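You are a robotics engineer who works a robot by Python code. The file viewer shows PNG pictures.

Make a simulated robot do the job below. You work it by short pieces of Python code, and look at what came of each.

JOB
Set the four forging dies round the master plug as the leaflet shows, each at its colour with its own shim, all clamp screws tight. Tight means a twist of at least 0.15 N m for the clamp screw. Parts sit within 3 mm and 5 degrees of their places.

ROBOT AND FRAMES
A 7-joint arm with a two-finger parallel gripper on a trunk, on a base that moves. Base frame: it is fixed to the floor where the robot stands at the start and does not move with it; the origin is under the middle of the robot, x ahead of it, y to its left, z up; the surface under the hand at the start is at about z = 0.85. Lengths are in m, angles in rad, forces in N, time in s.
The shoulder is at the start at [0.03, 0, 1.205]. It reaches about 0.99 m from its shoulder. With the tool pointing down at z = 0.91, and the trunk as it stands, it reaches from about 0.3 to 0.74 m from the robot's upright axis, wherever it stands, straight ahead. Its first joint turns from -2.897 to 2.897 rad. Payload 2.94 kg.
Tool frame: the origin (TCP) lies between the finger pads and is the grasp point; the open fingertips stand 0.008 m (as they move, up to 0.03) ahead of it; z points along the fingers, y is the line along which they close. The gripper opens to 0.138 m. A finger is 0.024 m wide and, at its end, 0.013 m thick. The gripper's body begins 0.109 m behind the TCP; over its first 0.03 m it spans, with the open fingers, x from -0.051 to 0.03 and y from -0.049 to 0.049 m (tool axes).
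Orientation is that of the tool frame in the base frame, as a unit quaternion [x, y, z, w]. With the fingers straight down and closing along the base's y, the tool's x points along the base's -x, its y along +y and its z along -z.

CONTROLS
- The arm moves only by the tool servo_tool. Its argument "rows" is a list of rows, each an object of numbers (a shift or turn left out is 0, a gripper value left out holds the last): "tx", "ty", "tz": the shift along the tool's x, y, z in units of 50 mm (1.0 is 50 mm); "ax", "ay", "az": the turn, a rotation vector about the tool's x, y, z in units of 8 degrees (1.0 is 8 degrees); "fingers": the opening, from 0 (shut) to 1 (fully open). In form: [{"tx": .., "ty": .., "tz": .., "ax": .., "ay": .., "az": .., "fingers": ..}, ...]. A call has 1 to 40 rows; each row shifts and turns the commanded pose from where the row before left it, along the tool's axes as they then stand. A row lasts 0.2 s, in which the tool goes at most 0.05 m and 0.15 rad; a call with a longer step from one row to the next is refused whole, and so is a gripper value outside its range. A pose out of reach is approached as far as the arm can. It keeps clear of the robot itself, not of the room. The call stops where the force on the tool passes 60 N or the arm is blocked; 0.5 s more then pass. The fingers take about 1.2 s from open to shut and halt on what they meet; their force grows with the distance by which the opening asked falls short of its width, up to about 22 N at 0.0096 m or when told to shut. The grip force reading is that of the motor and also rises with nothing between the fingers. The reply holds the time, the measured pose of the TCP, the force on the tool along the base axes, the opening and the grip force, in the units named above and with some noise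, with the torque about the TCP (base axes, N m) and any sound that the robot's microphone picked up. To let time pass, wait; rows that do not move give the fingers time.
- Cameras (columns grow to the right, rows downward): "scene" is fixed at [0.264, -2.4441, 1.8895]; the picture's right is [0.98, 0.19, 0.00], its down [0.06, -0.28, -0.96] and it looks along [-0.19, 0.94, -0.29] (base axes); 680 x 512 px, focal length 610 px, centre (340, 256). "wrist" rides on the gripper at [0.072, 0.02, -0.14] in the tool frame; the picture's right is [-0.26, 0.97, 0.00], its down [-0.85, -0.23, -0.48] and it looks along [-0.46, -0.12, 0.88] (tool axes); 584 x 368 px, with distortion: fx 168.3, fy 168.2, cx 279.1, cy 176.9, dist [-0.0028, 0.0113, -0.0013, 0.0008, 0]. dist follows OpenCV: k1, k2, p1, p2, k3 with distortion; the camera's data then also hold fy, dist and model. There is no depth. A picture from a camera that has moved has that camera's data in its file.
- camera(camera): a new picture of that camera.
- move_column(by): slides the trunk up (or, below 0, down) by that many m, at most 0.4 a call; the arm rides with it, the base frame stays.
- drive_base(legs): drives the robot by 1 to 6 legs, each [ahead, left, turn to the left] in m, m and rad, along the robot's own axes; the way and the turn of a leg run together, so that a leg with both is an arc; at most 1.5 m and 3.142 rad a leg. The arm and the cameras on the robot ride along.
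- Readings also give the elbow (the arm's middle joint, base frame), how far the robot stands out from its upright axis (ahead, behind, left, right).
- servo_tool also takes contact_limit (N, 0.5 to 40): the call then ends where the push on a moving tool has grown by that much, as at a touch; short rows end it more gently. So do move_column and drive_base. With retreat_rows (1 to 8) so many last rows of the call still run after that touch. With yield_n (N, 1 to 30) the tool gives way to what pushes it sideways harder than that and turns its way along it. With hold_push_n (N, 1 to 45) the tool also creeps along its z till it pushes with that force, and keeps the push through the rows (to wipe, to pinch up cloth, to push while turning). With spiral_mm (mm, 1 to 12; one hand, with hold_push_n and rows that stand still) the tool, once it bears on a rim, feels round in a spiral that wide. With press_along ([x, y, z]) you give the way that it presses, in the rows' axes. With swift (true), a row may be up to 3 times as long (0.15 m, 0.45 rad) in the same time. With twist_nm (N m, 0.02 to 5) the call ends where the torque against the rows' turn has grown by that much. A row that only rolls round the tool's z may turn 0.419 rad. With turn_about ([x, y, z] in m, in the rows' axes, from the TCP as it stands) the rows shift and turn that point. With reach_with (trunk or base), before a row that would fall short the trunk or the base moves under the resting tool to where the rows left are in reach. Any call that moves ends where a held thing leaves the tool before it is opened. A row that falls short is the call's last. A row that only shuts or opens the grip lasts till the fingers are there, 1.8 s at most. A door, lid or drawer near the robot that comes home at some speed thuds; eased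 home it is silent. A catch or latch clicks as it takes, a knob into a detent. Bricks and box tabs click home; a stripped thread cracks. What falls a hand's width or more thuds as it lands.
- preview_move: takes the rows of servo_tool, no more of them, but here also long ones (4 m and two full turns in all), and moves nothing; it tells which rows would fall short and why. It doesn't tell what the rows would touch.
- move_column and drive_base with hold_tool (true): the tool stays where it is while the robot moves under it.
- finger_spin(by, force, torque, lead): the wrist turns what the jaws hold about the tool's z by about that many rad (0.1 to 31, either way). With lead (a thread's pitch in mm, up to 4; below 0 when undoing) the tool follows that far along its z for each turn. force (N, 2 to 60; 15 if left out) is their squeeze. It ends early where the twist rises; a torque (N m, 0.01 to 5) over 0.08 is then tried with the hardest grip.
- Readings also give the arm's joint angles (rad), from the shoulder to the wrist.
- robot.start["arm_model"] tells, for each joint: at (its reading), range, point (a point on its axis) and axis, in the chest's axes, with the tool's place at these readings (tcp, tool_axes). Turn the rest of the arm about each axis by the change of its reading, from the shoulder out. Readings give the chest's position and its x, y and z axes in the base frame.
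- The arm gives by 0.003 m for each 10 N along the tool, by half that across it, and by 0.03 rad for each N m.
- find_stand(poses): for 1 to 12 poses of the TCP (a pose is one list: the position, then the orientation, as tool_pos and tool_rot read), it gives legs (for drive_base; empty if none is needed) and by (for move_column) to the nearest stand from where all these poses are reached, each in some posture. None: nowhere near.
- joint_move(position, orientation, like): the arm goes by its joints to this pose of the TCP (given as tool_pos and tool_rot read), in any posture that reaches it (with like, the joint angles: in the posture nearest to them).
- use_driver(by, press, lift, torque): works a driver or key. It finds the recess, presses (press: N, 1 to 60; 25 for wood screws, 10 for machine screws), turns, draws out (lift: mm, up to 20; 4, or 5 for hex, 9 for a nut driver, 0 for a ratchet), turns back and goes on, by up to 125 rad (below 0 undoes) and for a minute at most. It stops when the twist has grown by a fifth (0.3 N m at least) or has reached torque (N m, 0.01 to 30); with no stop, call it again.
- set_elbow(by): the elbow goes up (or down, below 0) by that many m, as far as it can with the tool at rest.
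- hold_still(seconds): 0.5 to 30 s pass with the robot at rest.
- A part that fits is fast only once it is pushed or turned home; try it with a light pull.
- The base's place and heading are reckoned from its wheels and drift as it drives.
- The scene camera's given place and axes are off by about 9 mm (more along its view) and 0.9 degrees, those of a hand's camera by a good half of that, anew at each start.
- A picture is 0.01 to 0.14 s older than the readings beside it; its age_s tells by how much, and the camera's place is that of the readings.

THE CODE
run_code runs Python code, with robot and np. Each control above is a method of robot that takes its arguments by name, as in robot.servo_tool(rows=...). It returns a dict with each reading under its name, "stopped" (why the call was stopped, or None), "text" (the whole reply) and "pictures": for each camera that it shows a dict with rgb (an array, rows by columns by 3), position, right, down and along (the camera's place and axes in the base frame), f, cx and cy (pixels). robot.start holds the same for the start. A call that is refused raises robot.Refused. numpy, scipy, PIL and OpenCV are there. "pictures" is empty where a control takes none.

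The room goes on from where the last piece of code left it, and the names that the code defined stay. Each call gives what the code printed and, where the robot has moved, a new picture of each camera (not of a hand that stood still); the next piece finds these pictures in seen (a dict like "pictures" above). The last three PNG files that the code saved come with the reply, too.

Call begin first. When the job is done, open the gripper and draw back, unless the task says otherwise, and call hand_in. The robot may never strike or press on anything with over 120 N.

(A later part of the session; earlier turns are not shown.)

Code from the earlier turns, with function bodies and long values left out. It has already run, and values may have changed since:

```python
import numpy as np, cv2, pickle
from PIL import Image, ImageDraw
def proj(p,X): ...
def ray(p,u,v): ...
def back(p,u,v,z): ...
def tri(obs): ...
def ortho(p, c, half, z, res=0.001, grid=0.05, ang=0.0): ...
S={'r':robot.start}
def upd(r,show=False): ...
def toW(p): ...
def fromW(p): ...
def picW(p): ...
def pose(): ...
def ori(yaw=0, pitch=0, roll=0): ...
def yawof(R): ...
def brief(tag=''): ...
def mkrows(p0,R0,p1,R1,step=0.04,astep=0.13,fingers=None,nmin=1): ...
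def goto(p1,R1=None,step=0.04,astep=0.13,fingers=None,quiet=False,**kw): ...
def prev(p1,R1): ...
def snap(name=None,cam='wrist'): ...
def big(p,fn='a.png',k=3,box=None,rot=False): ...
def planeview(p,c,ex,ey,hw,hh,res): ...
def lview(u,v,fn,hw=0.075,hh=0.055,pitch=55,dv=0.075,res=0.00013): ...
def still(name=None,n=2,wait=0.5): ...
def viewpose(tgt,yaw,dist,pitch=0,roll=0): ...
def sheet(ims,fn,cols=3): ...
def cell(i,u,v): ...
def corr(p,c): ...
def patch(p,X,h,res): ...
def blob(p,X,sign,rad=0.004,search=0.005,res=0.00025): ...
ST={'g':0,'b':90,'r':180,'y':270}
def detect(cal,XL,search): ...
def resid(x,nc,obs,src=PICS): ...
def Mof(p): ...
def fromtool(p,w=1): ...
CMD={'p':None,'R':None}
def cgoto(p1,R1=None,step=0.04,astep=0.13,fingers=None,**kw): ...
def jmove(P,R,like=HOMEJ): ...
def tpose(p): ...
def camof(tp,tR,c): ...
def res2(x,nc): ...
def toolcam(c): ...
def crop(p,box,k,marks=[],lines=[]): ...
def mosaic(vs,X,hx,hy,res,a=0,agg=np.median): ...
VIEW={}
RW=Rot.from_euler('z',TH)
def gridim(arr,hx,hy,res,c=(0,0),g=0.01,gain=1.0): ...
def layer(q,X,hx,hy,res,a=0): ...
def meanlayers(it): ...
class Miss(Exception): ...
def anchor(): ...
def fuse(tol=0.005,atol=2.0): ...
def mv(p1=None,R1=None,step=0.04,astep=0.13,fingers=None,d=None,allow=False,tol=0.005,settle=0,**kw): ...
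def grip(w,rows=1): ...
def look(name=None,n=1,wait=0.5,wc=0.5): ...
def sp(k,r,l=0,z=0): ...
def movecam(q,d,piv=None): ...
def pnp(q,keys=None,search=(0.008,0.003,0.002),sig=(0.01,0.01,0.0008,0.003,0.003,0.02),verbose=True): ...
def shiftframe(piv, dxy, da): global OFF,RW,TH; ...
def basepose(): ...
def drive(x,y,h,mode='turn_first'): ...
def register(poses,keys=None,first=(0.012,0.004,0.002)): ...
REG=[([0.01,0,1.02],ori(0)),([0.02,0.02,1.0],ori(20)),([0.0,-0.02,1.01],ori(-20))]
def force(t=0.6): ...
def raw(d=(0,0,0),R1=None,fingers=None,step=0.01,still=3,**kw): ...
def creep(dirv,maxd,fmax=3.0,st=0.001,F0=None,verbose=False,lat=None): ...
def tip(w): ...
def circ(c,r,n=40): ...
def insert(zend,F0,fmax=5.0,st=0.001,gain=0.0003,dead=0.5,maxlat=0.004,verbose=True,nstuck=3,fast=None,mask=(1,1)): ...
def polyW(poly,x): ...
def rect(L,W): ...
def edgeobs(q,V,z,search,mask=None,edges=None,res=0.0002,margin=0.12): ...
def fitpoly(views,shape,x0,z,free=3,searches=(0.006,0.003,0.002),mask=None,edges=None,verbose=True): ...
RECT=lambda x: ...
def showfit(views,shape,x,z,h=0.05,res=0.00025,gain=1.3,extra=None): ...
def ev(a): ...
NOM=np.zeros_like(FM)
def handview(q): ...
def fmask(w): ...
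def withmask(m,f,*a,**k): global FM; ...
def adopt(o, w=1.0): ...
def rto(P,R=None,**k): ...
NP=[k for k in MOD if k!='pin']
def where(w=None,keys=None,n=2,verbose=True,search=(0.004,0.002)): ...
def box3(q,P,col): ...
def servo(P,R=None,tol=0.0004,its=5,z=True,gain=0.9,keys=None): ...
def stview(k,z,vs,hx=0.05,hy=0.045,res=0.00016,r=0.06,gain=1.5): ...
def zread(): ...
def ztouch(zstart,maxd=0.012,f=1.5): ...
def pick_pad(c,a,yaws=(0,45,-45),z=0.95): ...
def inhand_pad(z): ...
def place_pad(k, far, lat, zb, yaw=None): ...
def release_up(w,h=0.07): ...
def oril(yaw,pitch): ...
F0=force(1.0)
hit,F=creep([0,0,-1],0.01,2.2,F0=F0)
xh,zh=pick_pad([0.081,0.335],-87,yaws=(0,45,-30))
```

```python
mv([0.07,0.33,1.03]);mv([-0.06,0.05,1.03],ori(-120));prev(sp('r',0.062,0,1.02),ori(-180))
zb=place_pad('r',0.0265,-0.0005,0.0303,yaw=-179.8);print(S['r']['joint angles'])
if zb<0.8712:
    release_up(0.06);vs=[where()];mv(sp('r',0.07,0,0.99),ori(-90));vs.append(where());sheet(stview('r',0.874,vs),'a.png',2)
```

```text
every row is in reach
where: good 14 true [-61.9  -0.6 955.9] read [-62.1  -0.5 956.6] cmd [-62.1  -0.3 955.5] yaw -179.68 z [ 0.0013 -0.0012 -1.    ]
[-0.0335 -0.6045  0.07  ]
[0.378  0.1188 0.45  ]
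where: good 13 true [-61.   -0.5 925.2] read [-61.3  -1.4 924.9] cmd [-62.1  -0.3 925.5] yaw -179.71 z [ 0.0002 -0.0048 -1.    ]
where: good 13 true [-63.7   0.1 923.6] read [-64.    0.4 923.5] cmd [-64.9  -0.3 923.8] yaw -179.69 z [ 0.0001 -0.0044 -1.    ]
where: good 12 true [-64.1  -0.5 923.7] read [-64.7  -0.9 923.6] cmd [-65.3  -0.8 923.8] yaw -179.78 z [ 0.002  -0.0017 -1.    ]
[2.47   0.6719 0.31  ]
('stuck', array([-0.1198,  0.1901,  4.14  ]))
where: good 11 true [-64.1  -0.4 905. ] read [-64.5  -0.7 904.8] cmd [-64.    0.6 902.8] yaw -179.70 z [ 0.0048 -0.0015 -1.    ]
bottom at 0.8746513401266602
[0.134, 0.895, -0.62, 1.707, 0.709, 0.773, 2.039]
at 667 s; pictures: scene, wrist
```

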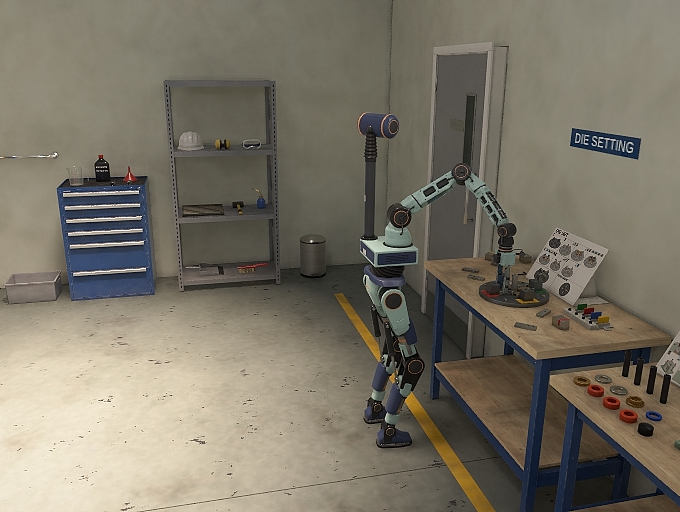

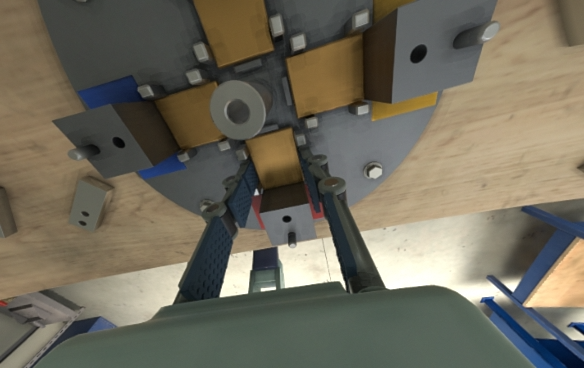

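```python
raw([0,0,0.004]);F0=force(1.0);print(F0)
hit,F=creep(ev(180),0.003,0.7,st=0.0004,F0=F0,verbose=True);o=where()
print(insert(0.894,F0,fmax=4,gain=0.00012,dead=1.2));o=where();print(o['tool'][0][2]-0.0303)
```

```text
[ 0.0174  0.2687 -1.95  ]
    [-64.4   0.6 906.8] [ 0.1 -0.1  0.2]
    [-64.8   0.6 906.8] [ 1.1 -1.5  0. ]
where: good 11 true [-64.3   0.4 907.5] read [-63.9   1.2 907.3] cmd [-64.8   0.6 906.8] yaw -179.78 z [ 0.0018 -0.0028 -1.    ]
    [-64.6   0.3 905.8] [ 0.6 -0.8  0.1]
    [-64.6   0.3 904.8] [-0.2 -0.1  0.3]
    [-64.6   0.3 903.8] [-0.1 -0.2  1.7]
    [-64.6   0.3 902.8] [-0.5 -0.6  3.7]
    [-64.6   0.3 901.8] [-0.7 -0.7  5.9]
('stuck', array([-0.7034, -0.6616,  5.86  ]))
where: good 10 true [-64.3   0.2 904.6] read [-64.3   0.4 904.6] cmd [-64.6   0.3 901.8] yaw -179.65 z [ 0.0064  0.0011 -1.    ]
0.8742510478938524
at 678 s; pictures: scene, wrist
```

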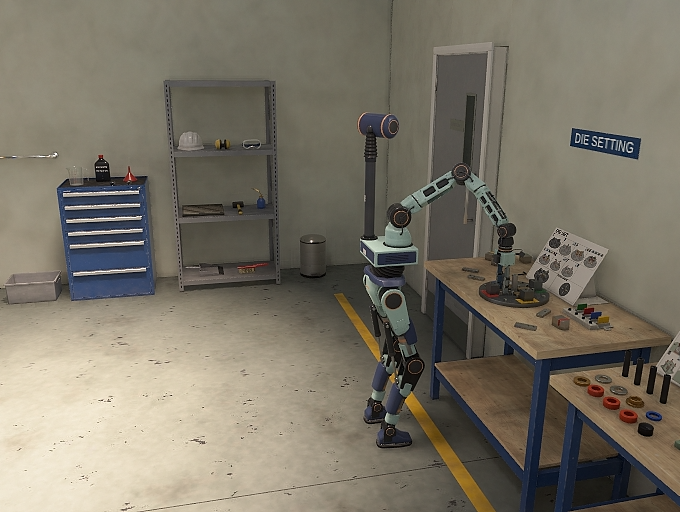

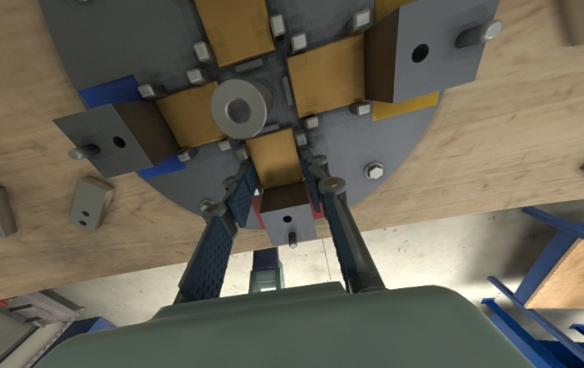

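```python
def wrench(n=6):
    Fs=[];Ms=[]
    for i in range(n):
        r=upd(robot.hold_still(seconds=0.5));Fs.append(r['mean force']);Ms.append(r['moment'])
    return RW.inv().apply(np.mean(Fs,0)),RW.inv().apply(np.mean(Ms,0))
W1=wrench(12);o1=where()
raw([0,0,0.006]);W0=wrench(12);print(W1,W0,W1[0]-W0[0],W1[1]-W0[1])
sheet(stview('r',0.8803,[o1],hx=0.045)+stview('r',0.869,[VIEW['k0'],VIEW['k3'],VIEW['m9'],VIEW['k10'],VIEW['m8']],hx=0.045),'a.png',3)
```

```text
where: good 10 true [-64.1   0.2 904.3] read [-64.3   1.1 905. ] cmd [-64.6   0.3 901.8] yaw -179.65 z [ 0.0067  0.0034 -1.    ]
(array([-0.2085, -0.1138,  3.7958]), array([ 0.1319, -0.1783, -0.01  ])) (array([ 0.1057, -0.0938, -2.0567]), array([ 0.0024,  0.0109, -0.0042])) [-0.3142 -0.02    5.8525] [ 0.1295 -0.1892 -0.0058]
at 692 s; pictures: scene, wrist, a.png
```

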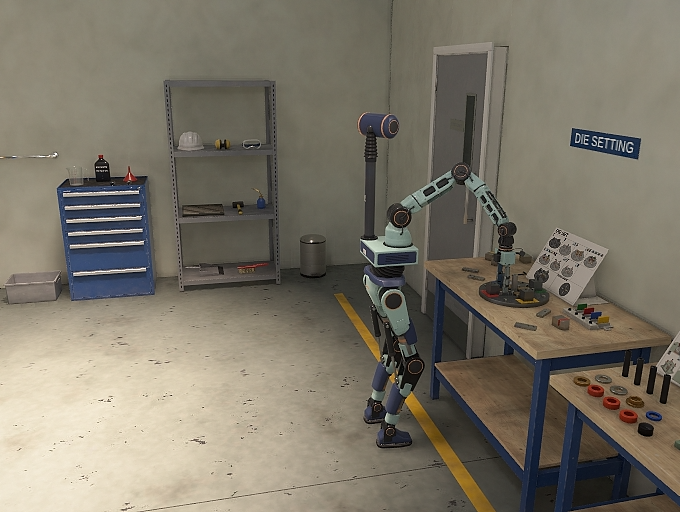

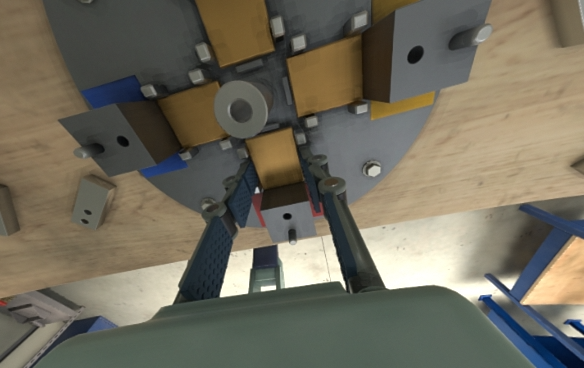

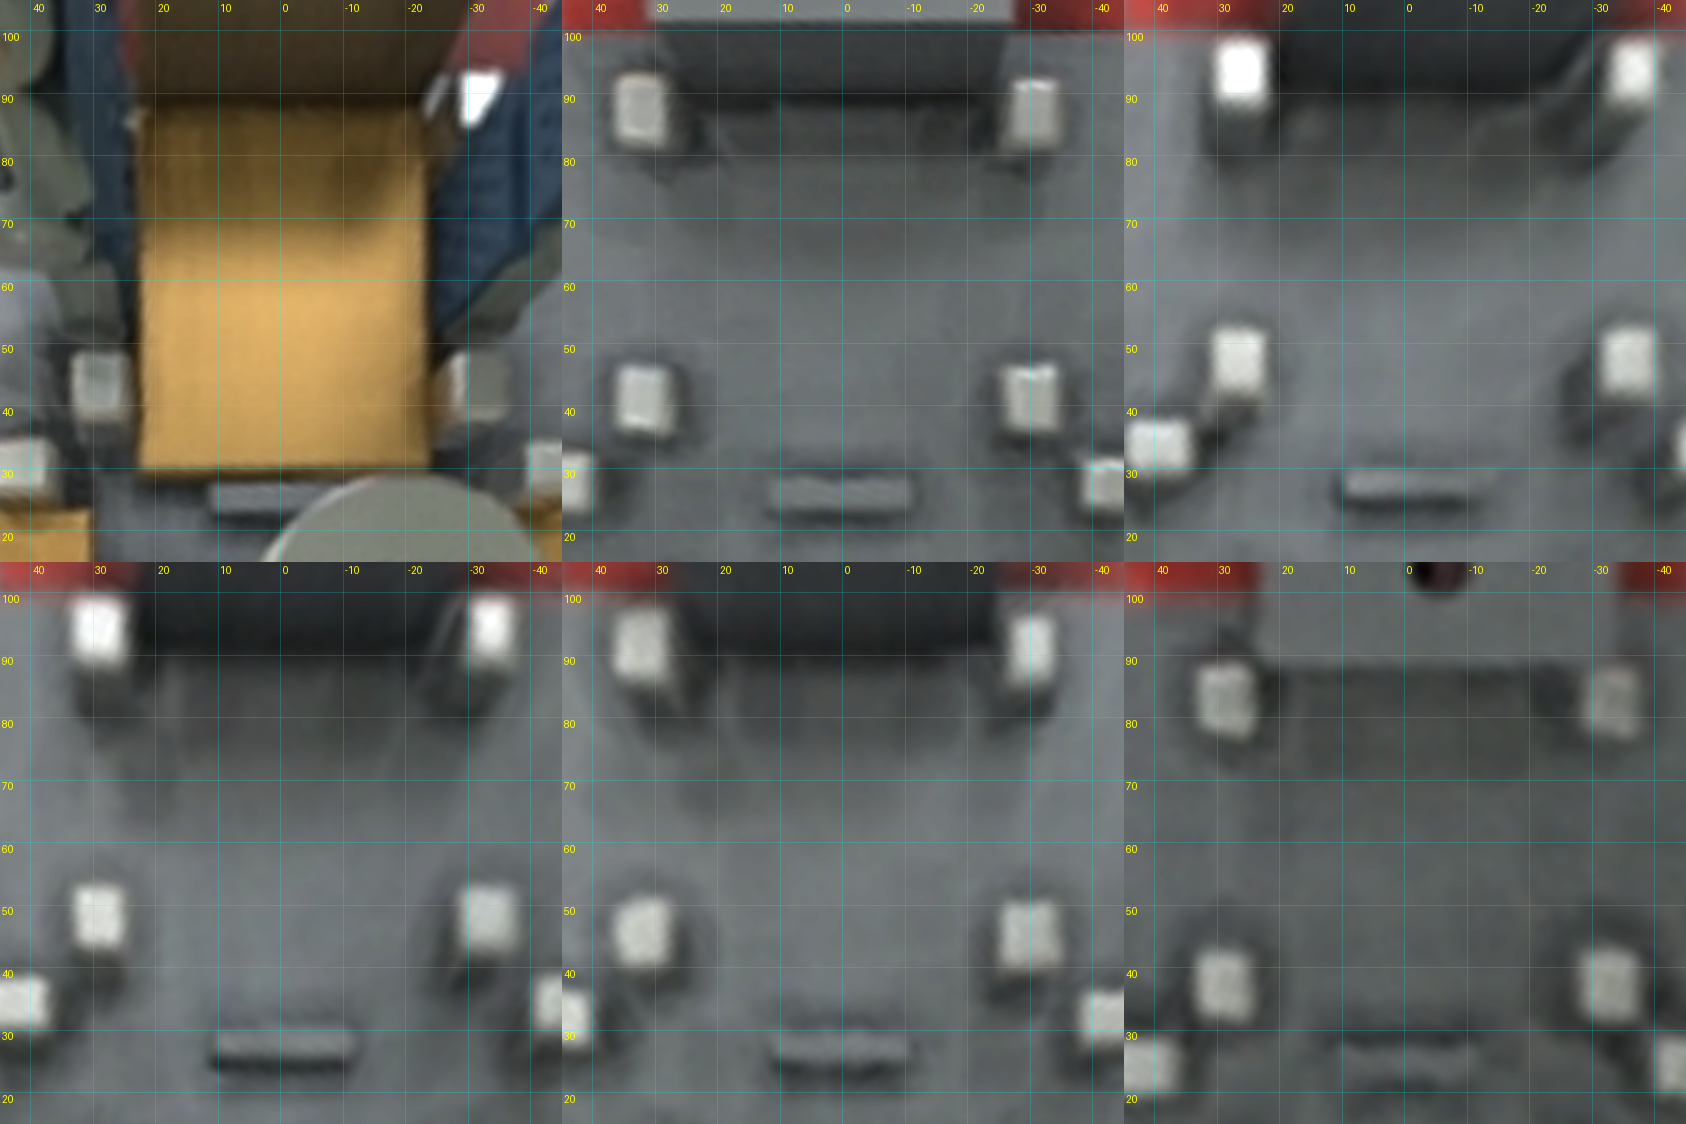

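```python
brief();q=look(n=3);h=handview(q)
xh2=fitpoly([h],RECT,xh,zh,5,mask=NOM,searches=(0.003,0.002))
ims=showfit([h],RECT,xh,zh,h=0.04,res=0.00012)
ims.append(crop(q,(225,110,325,210),7))
sheet(ims,'a.png',2)
```

```text
t=692 pos [-0.0652 -0.0003  0.9082] z [-0.003 -0.003 -1.   ] yaw=-179.7 F [ 0.3  0.2 -2.2] M [-0.    0.01  0.01] op 0.0478 gf 21.8 stop None
fit [-5.  0.] ang -0.0 [57.4 45.3] n [7 5 7 5] med 0.05
at 692 s; pictures: scene, wrist, a.png
```

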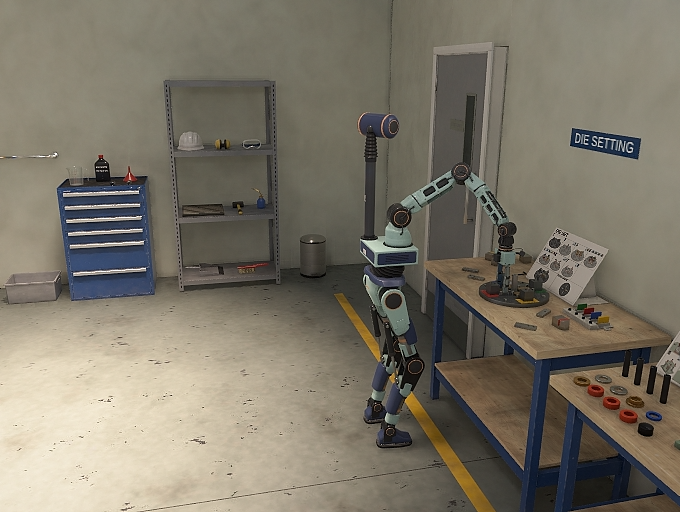

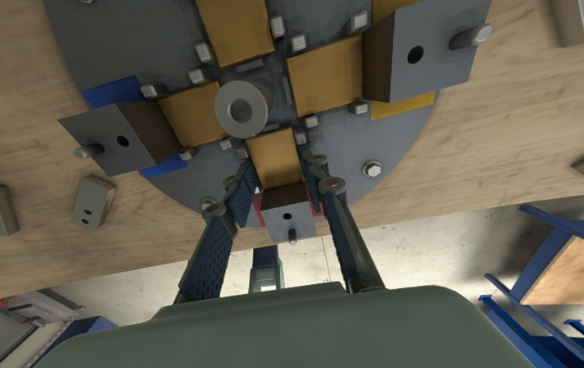

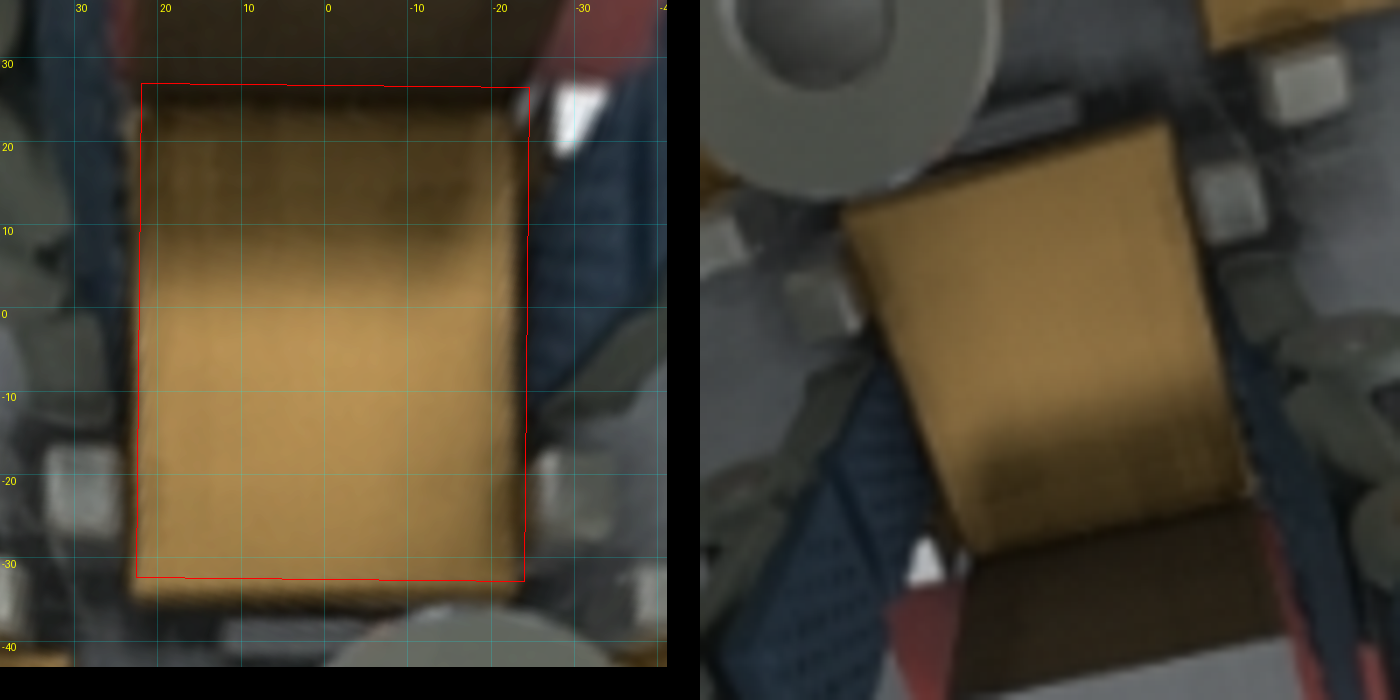

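```python
hit,F=creep([0,0,-1],0.007,2.0);print(hit,F)
release_up(0.06);vs=[where()];mv(sp('r',0.07,0,0.99),ori(-90));vs.append(where())
mv([0.0,0.0,1.02],ori(0));o=where()
sheet(stview('r',0.875,vs)+[crop(o,(170,20,390,230),3)],'a.png',3)
```

```text
True [0.6438 0.2579 4.14  ]
where: good 19 true [-65.6   0.2 975. ] read [-65.9   0.5 975. ] cmd [-65.4   1.1 975.2] yaw -179.70 z [ 0.002   0.0051 -1.    ]
where: good 18 true [-69.   -0.6 988.4] read [-69.2  -0.2 988.1] cmd [-69.7   0.1 989.6] yaw -89.96 z [ 0.0051 -0.0017 -1.    ]
where: good 25 true [   0.7    0.2 1019. ] read [   0.6    0.1 1018.5] cmd [   0.1    0.2 1019.7] yaw -0.08 z [-0.0019 -0.0007 -1.    ]
at 711 s; pictures: scene, wrist, a.png
```

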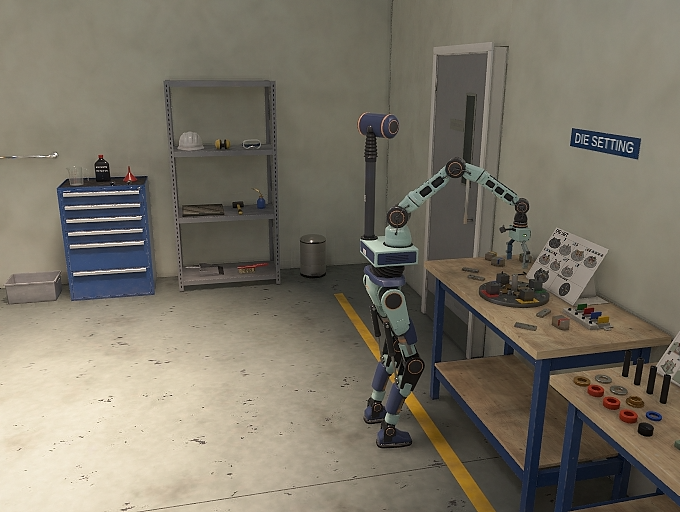

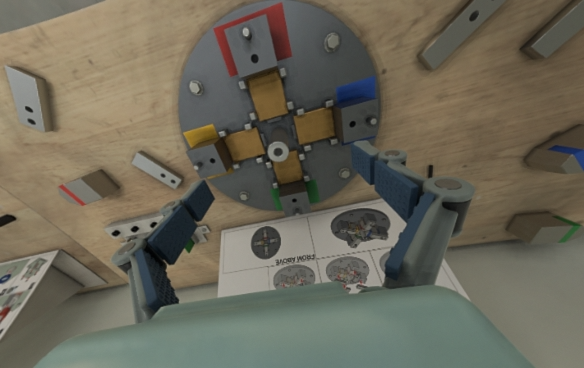

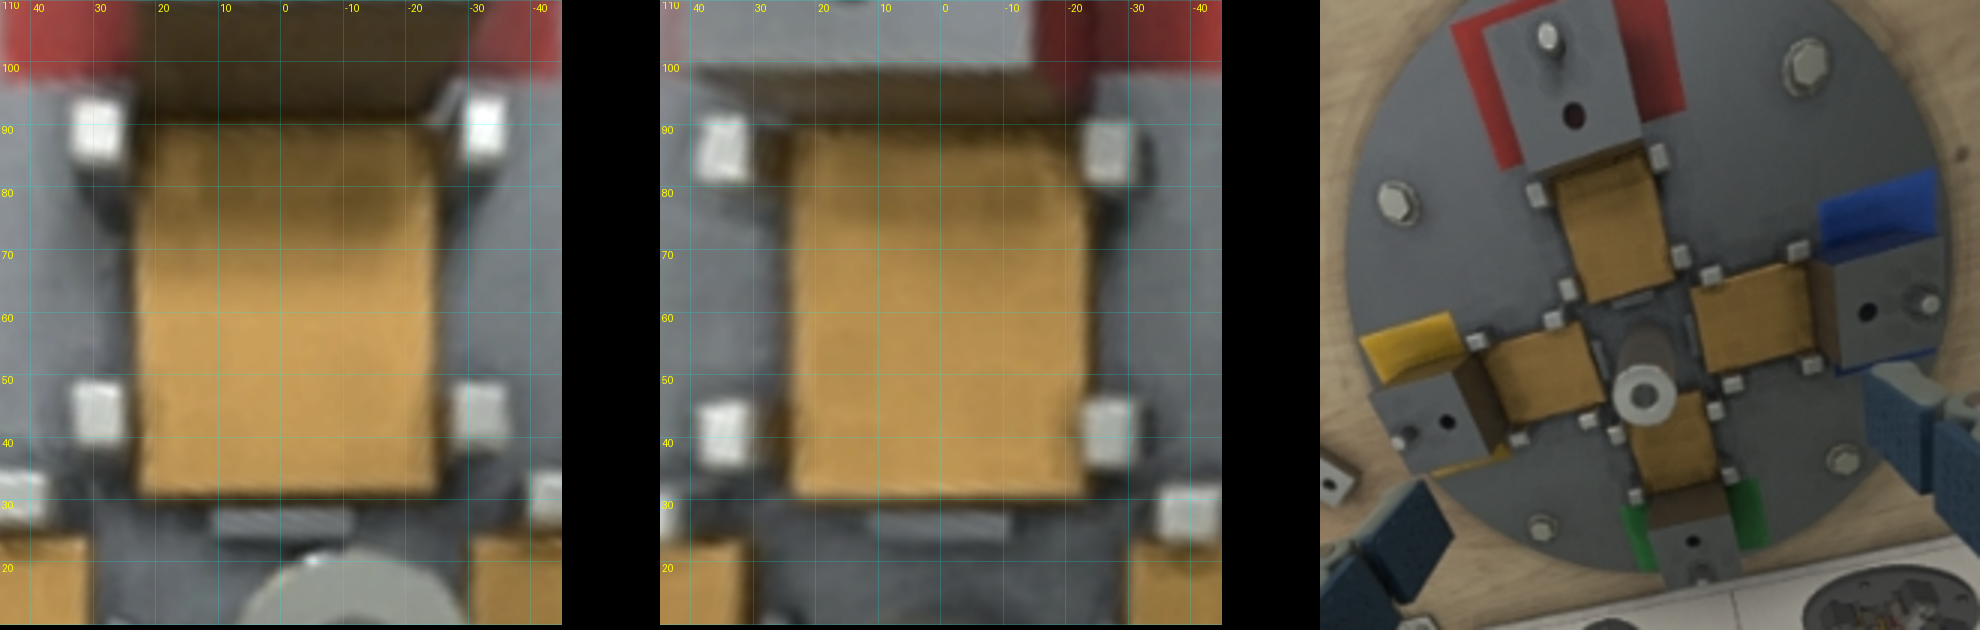

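```python
mv([-0.02,0.14,1.08],ori(0))
drive(-0.515,0.40,0)
register(REG,keys=NP)
mv([0.0,0.2,1.05],ori(0));vs=[]
for P,y in [([0.15,0.46,0.97],0),([0.15,0.46,0.96],70),([0.15,0.46,0.96],140),([0.16,0.55,0.96],100),([0.16,0.55,0.96],25),([0.16,0.52,0.96],-60)]:
    mv(P,ori(y));vs.append(look(n=2))
DV=vs
sheet([gridim(layer(q,np.array([0.165,0.505,0.894]),0.06,0.1,0.0003)[...,:3],0.06,0.1,0.0003,(0.165,0.505),gain=1.5) for q in vs],'a.png',2)
```

```text
base [-0.5144  0.403   0.0029] None [0.56, 0.283, 0.287, 0.283]
pnp n=27 good=25 med=0.24 d mm [-0.3 -1.8  0.6] deg [ 0.01 -0.01  0.01]
pnp n=23 good=22 med=0.20 d mm [ 1.  -1.  -0.5] deg [-0.03  0.21 -0.11]
pnp n=26 good=24 med=0.24 d mm [ 0.6 -0.8  0.4] deg [ 0.07 -0.03  0.16]
base [-0.5142  0.4008  0.003 ]
at 739 s; pictures: scene, wrist, a.png
```

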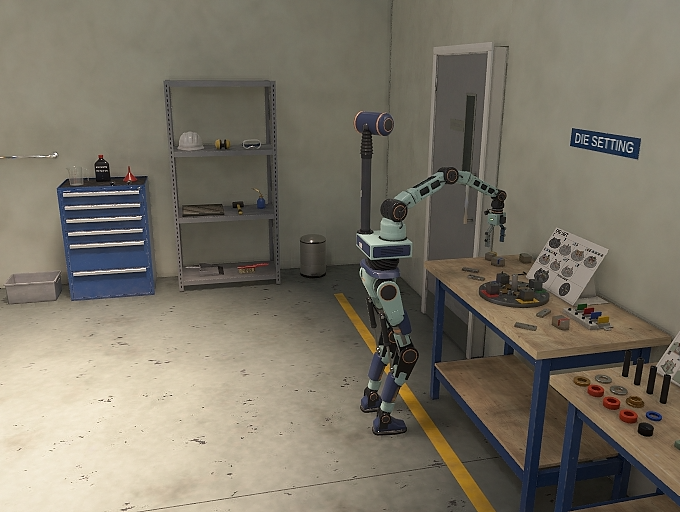

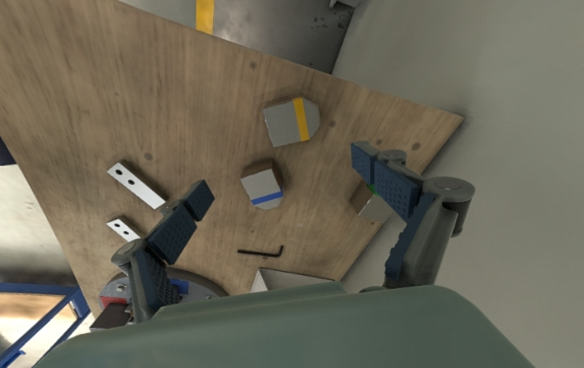

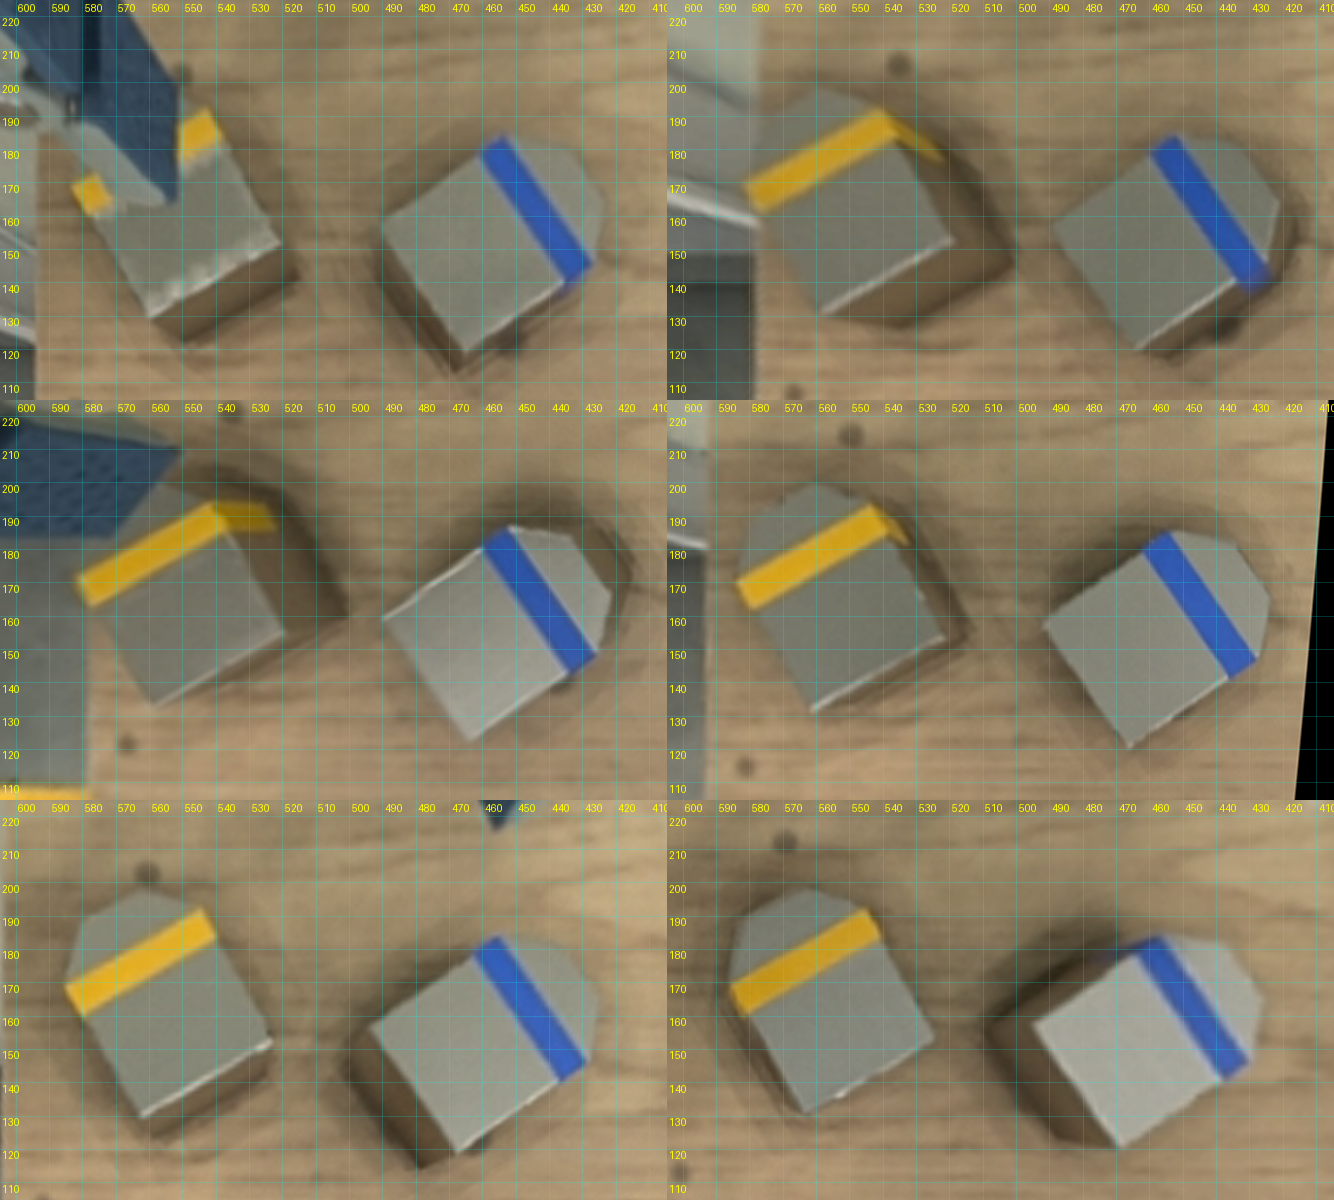

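```python
def DIE(x):
    L,W,c,nw=x[3:7]
    return np.array([[L/2,-nw/2],[L/2,nw/2],[L/2-c,W/2],[-L/2,W/2],[-L/2,-W/2],[L/2-c,-W/2]])
for z in(0.888,0.890,0.892,0.894):
    print(z)
    xb=fitpoly(DV,DIE,[0.157,0.4555,np.radians(-54),0.063,0.047,0.014,0.021],z,7,searches=(0.004,0.002,0.002))
    xy=fitpoly(DV,DIE,[0.167,0.556,np.radians(29),0.061,0.047,0.014,0.021],z,7,searches=(0.004,0.002,0.002))
```

```text
0.888
fit [157.1 453.7] ang -55.2 [62.7 47.5 13.4 20.9] n [12 11 36 36 36 12] med 0.31
fit [169.1 557.9] ang 29.3 [61.7 47.2 13.5 21.1] n [ 7  7 30 30 36  8] med 0.28
0.89
fit [156.8 454. ] ang -55.1 [62.  46.9 13.7 21.1] n [12 11 36 30 36 12] med 0.34
fit [168.6 557.5] ang 29.6 [61.6 47.3 13.5 20.2] n [ 6  6 30 30 36  8] med 0.33
0.892
fit [156.5 454.4] ang -55.9 [61.2 46.2 13.8 23.2] n [12 11 30 30 30 12] med 0.52
fit [168.4 556.9] ang 28.3 [59.9 47.4 13.1 21.7] n [10  6 24 36 30  9] med 0.47
0.894
fit [156.4 455. ] ang -55.1 [60.5 46.  15.9 25.7] n [15 10 29 29 30 12] med 0.62
fit [167.9 556.7] ang 28.8 [59.4 48.  13.6 22.2] n [ 5  6 20 35 28  8] med 0.40
at 739 s; pictures: none, as the robot has not moved
```

```python
xb=fitpoly(DV,DIE,[0.157,0.4555,np.radians(-54),0.063,0.047,0.014,0.021],0.889,7,searches=(0.004,0.002,0.002))
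xy=fitpoly(DV,DIE,[0.167,0.556,np.radians(29),0.061,0.047,0.014,0.021],0.889,7,searches=(0.004,0.002,0.002))
mv([0.15,0.45,0.98],ori(30));mv([0.17,0.39,0.96],ori(120));mv([0.175,0.385,0.91],ori(120),step=0.02)
q=look(n=3);u=proj(q,np.array([0.165,0.44,0.87])).astype(int)
ims=[crop(q,(u[0]-60,u[1]-45,u[0]+60,u[1]+45),7)]
mv([0.17,0.39,0.96]);mv([0.10,0.40,0.96],ori(60));mv([0.10,0.385,0.905],ori(60),step=0.02)
q=look(n=3);u=proj(q,np.array([0.165,0.44,0.87])).astype(int)
ims+=[crop(q,(u[0]-60,u[1]-45,u[0]+60,u[1]+45),7)]
sheet([Image.fromarray(np.clip(np.array(i)*1.6,0,255).astype(np.uint8)) for i in ims],'a.png',2)
mv([0.10,0.40,0.98])
```

```text
fit [156.9 453.8] ang -55.1 [62.1 47.3 13.5 21.1] n [12 11 36 30 36 12] med 0.26
fit [168.8 557.7] ang 29.4 [61.7 47.4 13.3 20.6] n [ 7  6 30 36 36  8] med 0.29
at 752 s; pictures: scene, wrist, a.png
```

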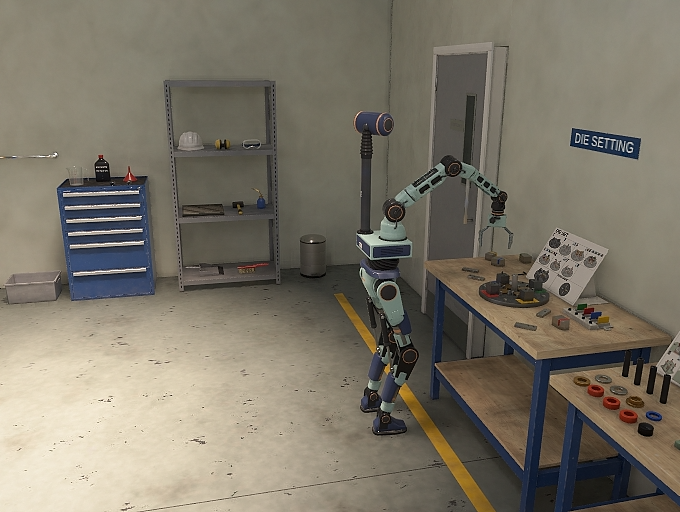

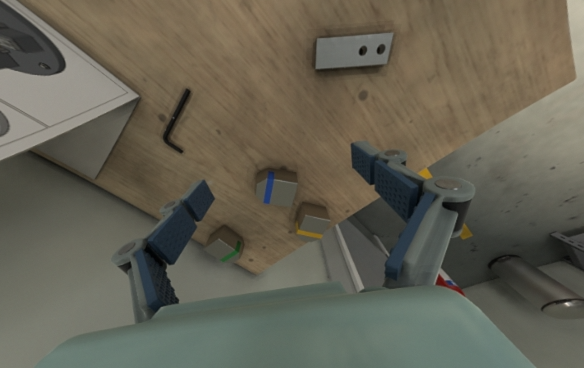

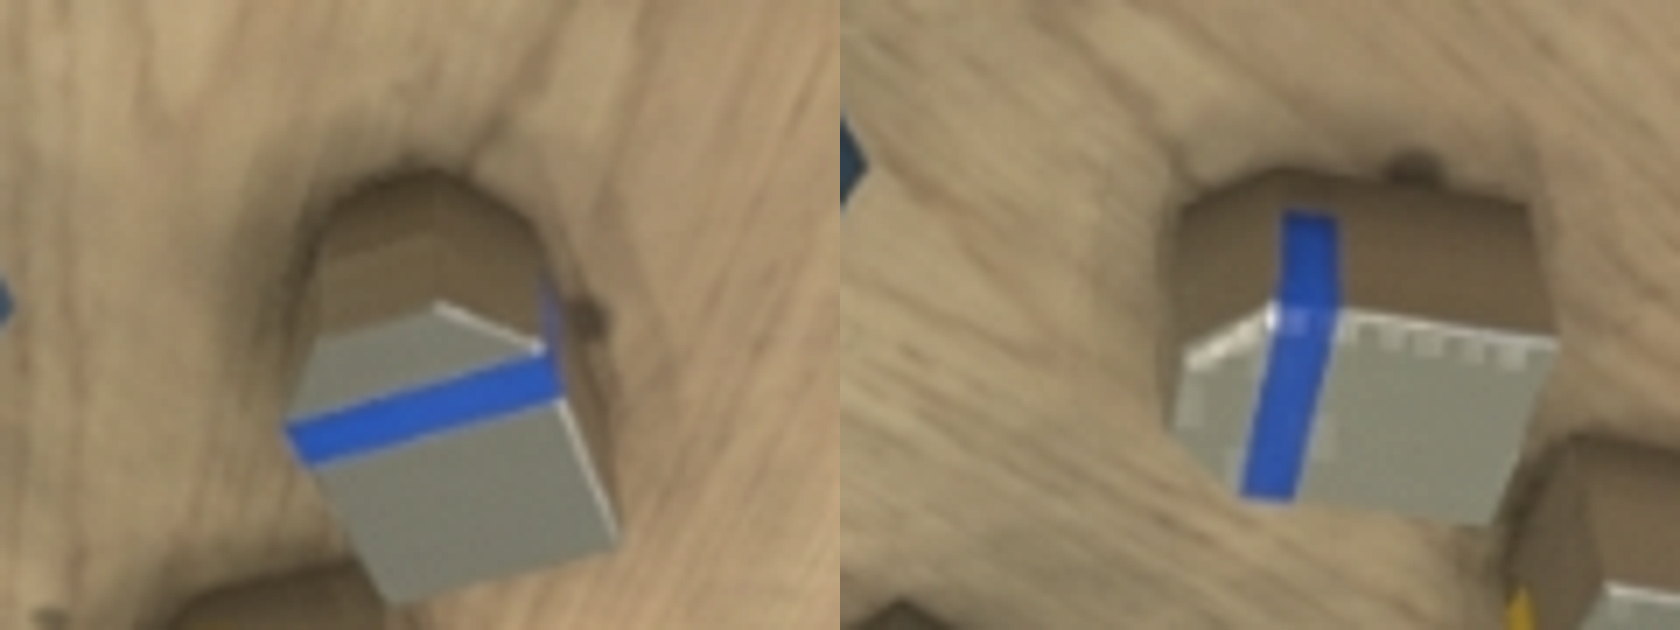

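```python
def pick_die(x,flip=True,zt=0.895):
    a=np.degrees(x[2]);P=np.r_[x[:2],0]-0.002*ev(a);yaw=(a+180+180)%360-180 if flip else a
    mv(P+[0,0,0.96],ori(yaw),fingers=0.068/0.1384,settle=3)
    mv(P+[0,0,0.925],step=0.015);mv(P+[0,0,zt],step=0.01,settle=2);F0=force();q=look()
    grip(0.052);grip(0.0,3);brief();print(force()-F0,zread())
    assert abs(S['r']['opening']-0.048)<0.002
    h0=handview(look(n=2));zg=zread()[2]
    raw([0,0,0.004],step=0.002);F=raw([0,0,0.008],step=0.003);print('load',force(1.0)-F0,zread());anchor()
    h1=handview(look(n=2))
    x0=np.r_[-0.002 if flip else 0.002,0,np.pi if flip else 0,x[3:]];zt_=0.889-zg
    xa=fitpoly([h0],DIE,x0,zt_,7,mask=NOM,searches=(0.003,0.002));xb_=fitpoly([h1],DIE,xa,zt_,7,mask=NOM,searches=(0.003,0.002))
    sheet(showfit([h0,h1],DIE,xa,zt_,h=0.045,res=0.00014),'a.png',2)
    return xb_,zg
mv([0.157,0.454,0.98],ori(120))
xhb,zg=pick_die(xb)
```

```text
t=761 pos [0.1568 0.4566 0.895 ] z [ 0.    -0.003 -1.   ] yaw=125.0 F [-0.4 -1.6  1.2] M [-0.19 -0.02 -0.06] op 0.048 gf 21.9 stop None
[ 0.2102 -1.4408 -0.13  ] [0.1565 0.4563 0.8953]
load [-0.0086 -0.0181 -8.7   ] [0.1563 0.4555 0.9065]
fit [-2.7 -0.2] ang 182.0 [62.2 47.3 12.7 22.2] n [2 2 6 4 6 2] med 0.11
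fit [-2.1 -0.1] ang 181.2 [63.3 47.3 11.3 21. ] n [2 2 6 5 6 2] med 0.10
at 767 s; pictures: scene, wrist, a.png
```

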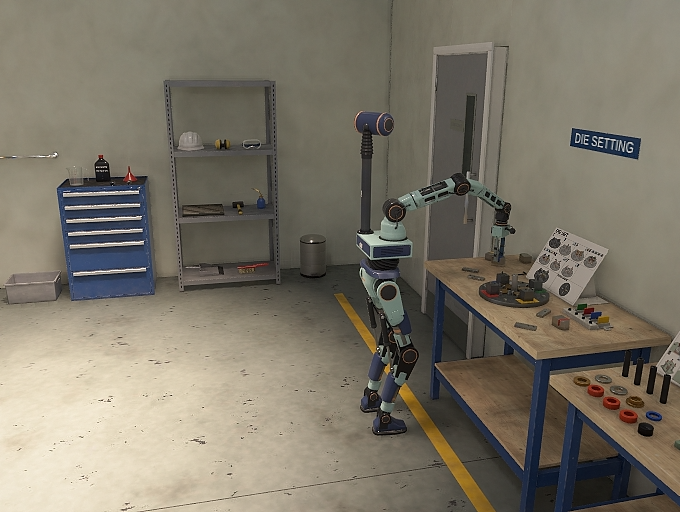

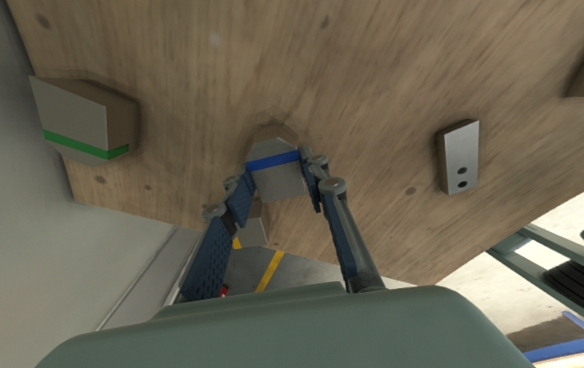

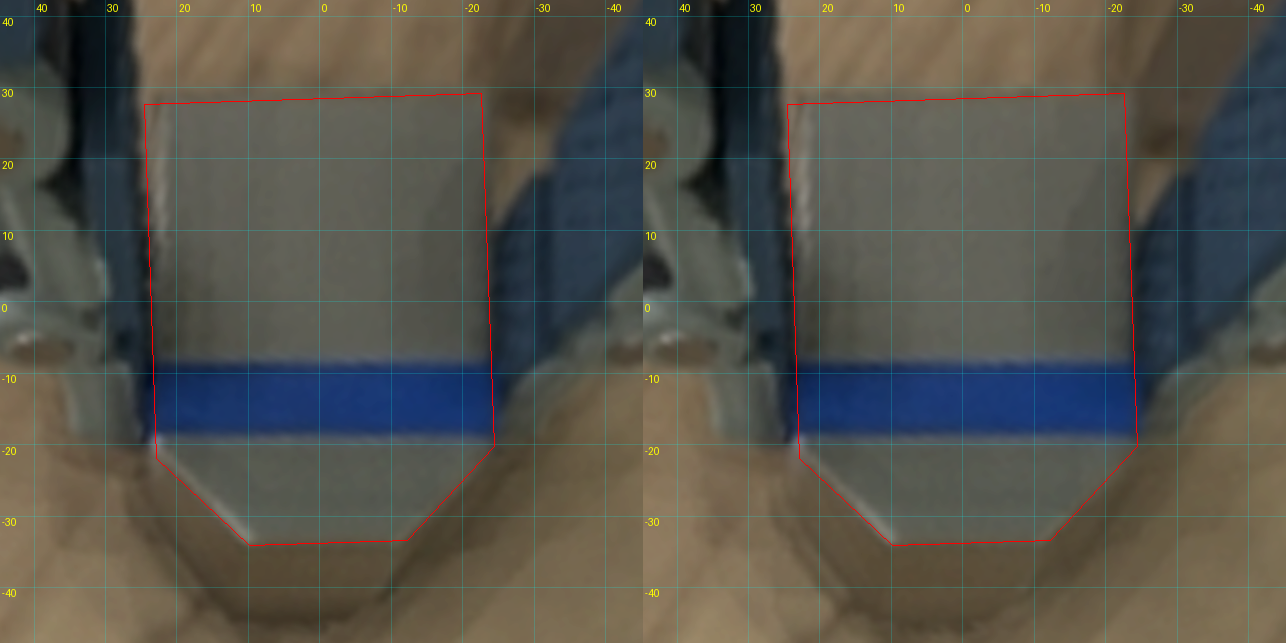

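```python
def die_down(k,backe,lat,zb,gap=0.003,yaw=None):
    yaw=ST[k] if yaw is None else yaw
    r=0.0905-backe-gap
    mv(sp(k,r,-lat,1.03),ori(yaw),step=0.02,astep=0.08);mv(sp(k,r,-lat,0.927+zb),step=0.015,settle=2)
    servo(sp(k,r,-lat,0.927+zb),ori(yaw),tol=0.0007);F0=force(1.0)
    for dz in(-0.007,-0.004,-0.01,-0.012):
        F=raw([0,0,dz],step=0.004)-F0
        if np.linalg.norm(F)>1.5:raise Miss('touch %s'%F)
    servo(sp(k,r,-lat,0.893+zb),ori(yaw));print(force()-F0)
    res=insert(0.879+zb,F0,fmax=3.0,fast=0.002,verbose=True);print(res);return where(),F0
mv(d=[0,0,0.11],step=0.015);mv([0.05,0.25,1.03],ori(105),step=0.02,astep=0.08)
h=handview(look(n=2));fitpoly([h],DIE,xhb,0.889-zg,7,mask=NOM,searches=(0.003,0.002))
o,F0=die_down('b',0.029,-0.0002,0.0455)
```

```text
fit [-1.5 -0.7] ang 179.2 [61.7 46.1 10.7 24.9] n [3 2 6 5 6 2] med 0.12
where: good 16 true [ -1.2  58.7 971.9] read [ -0.8  58.2 972.6] cmd [ -0.1  58.5 972.4] yaw 90.01 z [-0.0025 -0.0007 -1.    ]
where: good 16 true [ -0.8  58.5 972.3] read [ -0.7  59.  972.6] cmd [  0.8  58.4 972.4] yaw 90.04 z [-0.0033 -0.0018 -1.    ]
where: good 13 true [ -0.8  57.8 940.4] read [ -0.4  57.8 940.4] cmd [  0.8  58.4 939.4] yaw 90.09 z [-0.0037 -0.0018 -1.    ]
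where: good 12 true [ -0.2  58.6 937.9] read [  0.4  59.1 937.6] cmd [  1.4  59.  937.8] yaw 90.09 z [-0.0037 -0.003  -1.    ]
[ 0.4392 -0.287   0.03  ]
    [  1.4  59.  936.8] [-0.1 -0.2 -0.1]
    [  1.4  59.  934.8] [-0.1 -0.1 -0.1]
    [  1.4  59.  932.8] [ 0.1 -0.1 -0.1]
    [  1.4  59.  930.8] [ 0.8  0.2 -0.4]
    [  1.6  59.1 929.8] [0.4 0.1 0. ]
    [  1.6  59.1 927.8] [ 0.1 -0.1 -0. ]
    [  1.6  59.1 925.8] [ 0.8 -0.1  0.2]
    [  1.8  59.  924.8] [ 0.1 -0.5 -0.5]
    [  1.8  59.  924.5] [-0.5  0.1  0.1]
('end', array([-0.5296,  0.0975,  0.14  ]))
where: good 13 true [ -0.   58.4 925. ] read [  0.4  58.2 924.5] cmd [  1.8  59.  924.5] yaw 90.09 z [-0.0036 -0.0041 -1.    ]
at 798 s; pictures: scene, wrist
```

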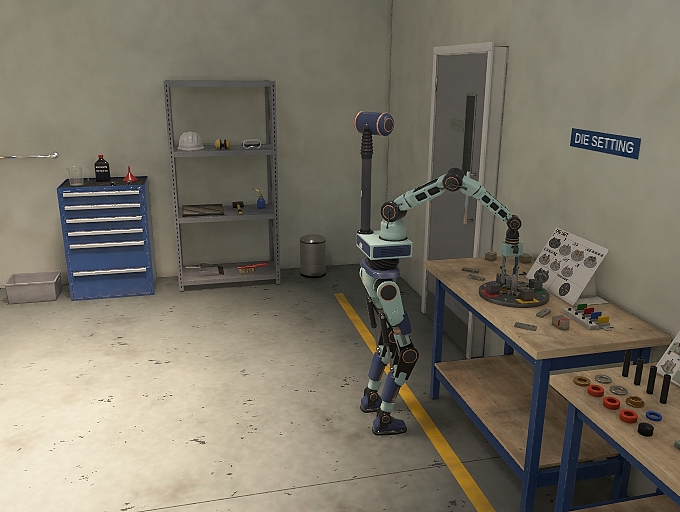

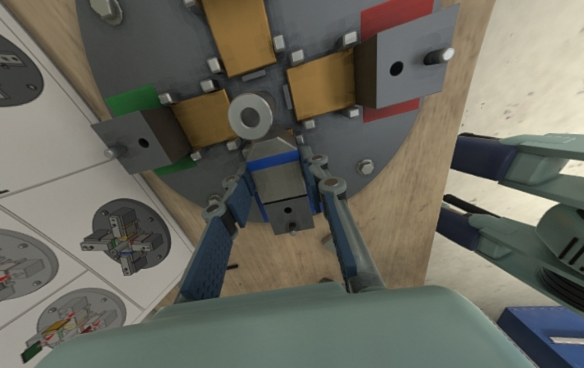

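```python
F0=force(1.0)
hit,F=creep(ev(90),0.007,1.5,st=0.0007,F0=F0,verbose=True);o=where();rout=o['tool'][0][1]
hit,F=creep(-ev(90),0.016,1.5,st=0.0008,F0=F0,verbose=True);o=where();print('play',rout-o['tool'][0][1])
sheet(stview('b',0.919,[o],hx=0.055,r=0.055,res=0.00012),'a.png',1)
```

```text
[  1.8  59.7 924.5] [ 0.5  0.5 -0.1]
    [  1.8  60.4 924.5] [0.3 0.  0.1]
    [  1.8  61.1 924.5] [ 0.6  0.  -0.1]
    [  1.8  61.8 924.5] [ 1.1 -0.2 -0.2]
    [  1.8  62.5 924.5] [-0.2 -1.6  0.2]
where: good 14 true [ -0.1  61.1 924.3] read [  0.1  61.3 924.2] cmd [  1.8  62.5 924.5] yaw 90.04 z [-0.0036 -0.0046 -1.    ]
    [  1.8  61.7 924.5] [ 0.3 -1.2 -0. ]
    [  1.8  60.9 924.5] [ 0.1 -0.1  0.3]
    [  1.8  60.1 924.5] [ 0.2  0.  -0.2]
    [  1.8  59.3 924.5] [ 0.1 -0.1 -0. ]
    [  1.8  58.5 924.5] [-0.4  0.2 -0.2]
    [  1.8  57.7 924.5] [ 0.1  0.2 -0.2]
    [  1.8  56.9 924.5] [ 0.2 -0.1 -0.3]
    [  1.8  56.1 924.5] [ 0.5 -0.3 -0.1]
    [  1.8  55.3 924.5] [0.1 0.1 0. ]
    [  1.8  54.5 924.5] [ 0.2  0.2 -0.2]
    [  1.8  53.7 924.5] [0.1 0.4 0.1]
    [  1.8  52.9 924.5] [ 0.1  0.5 -0.1]
    [  1.8  52.1 924.5] [ 0.   0.1 -0.1]
    [  1.8  51.3 924.5] [-0.4  1.4 -0.1]
    [  1.8  50.5 924.5] [0.7 2.5 0.3]
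where: good 11 true [  0.4  51.5 925.3] read [  0.3  51.4 925.1] cmd [  1.8  50.5 924.5] yaw 90.18 z [-0.0024 -0.     -1.    ]
play 0.00961726348997783
at 822 s; pictures: scene, wrist, a.png
```

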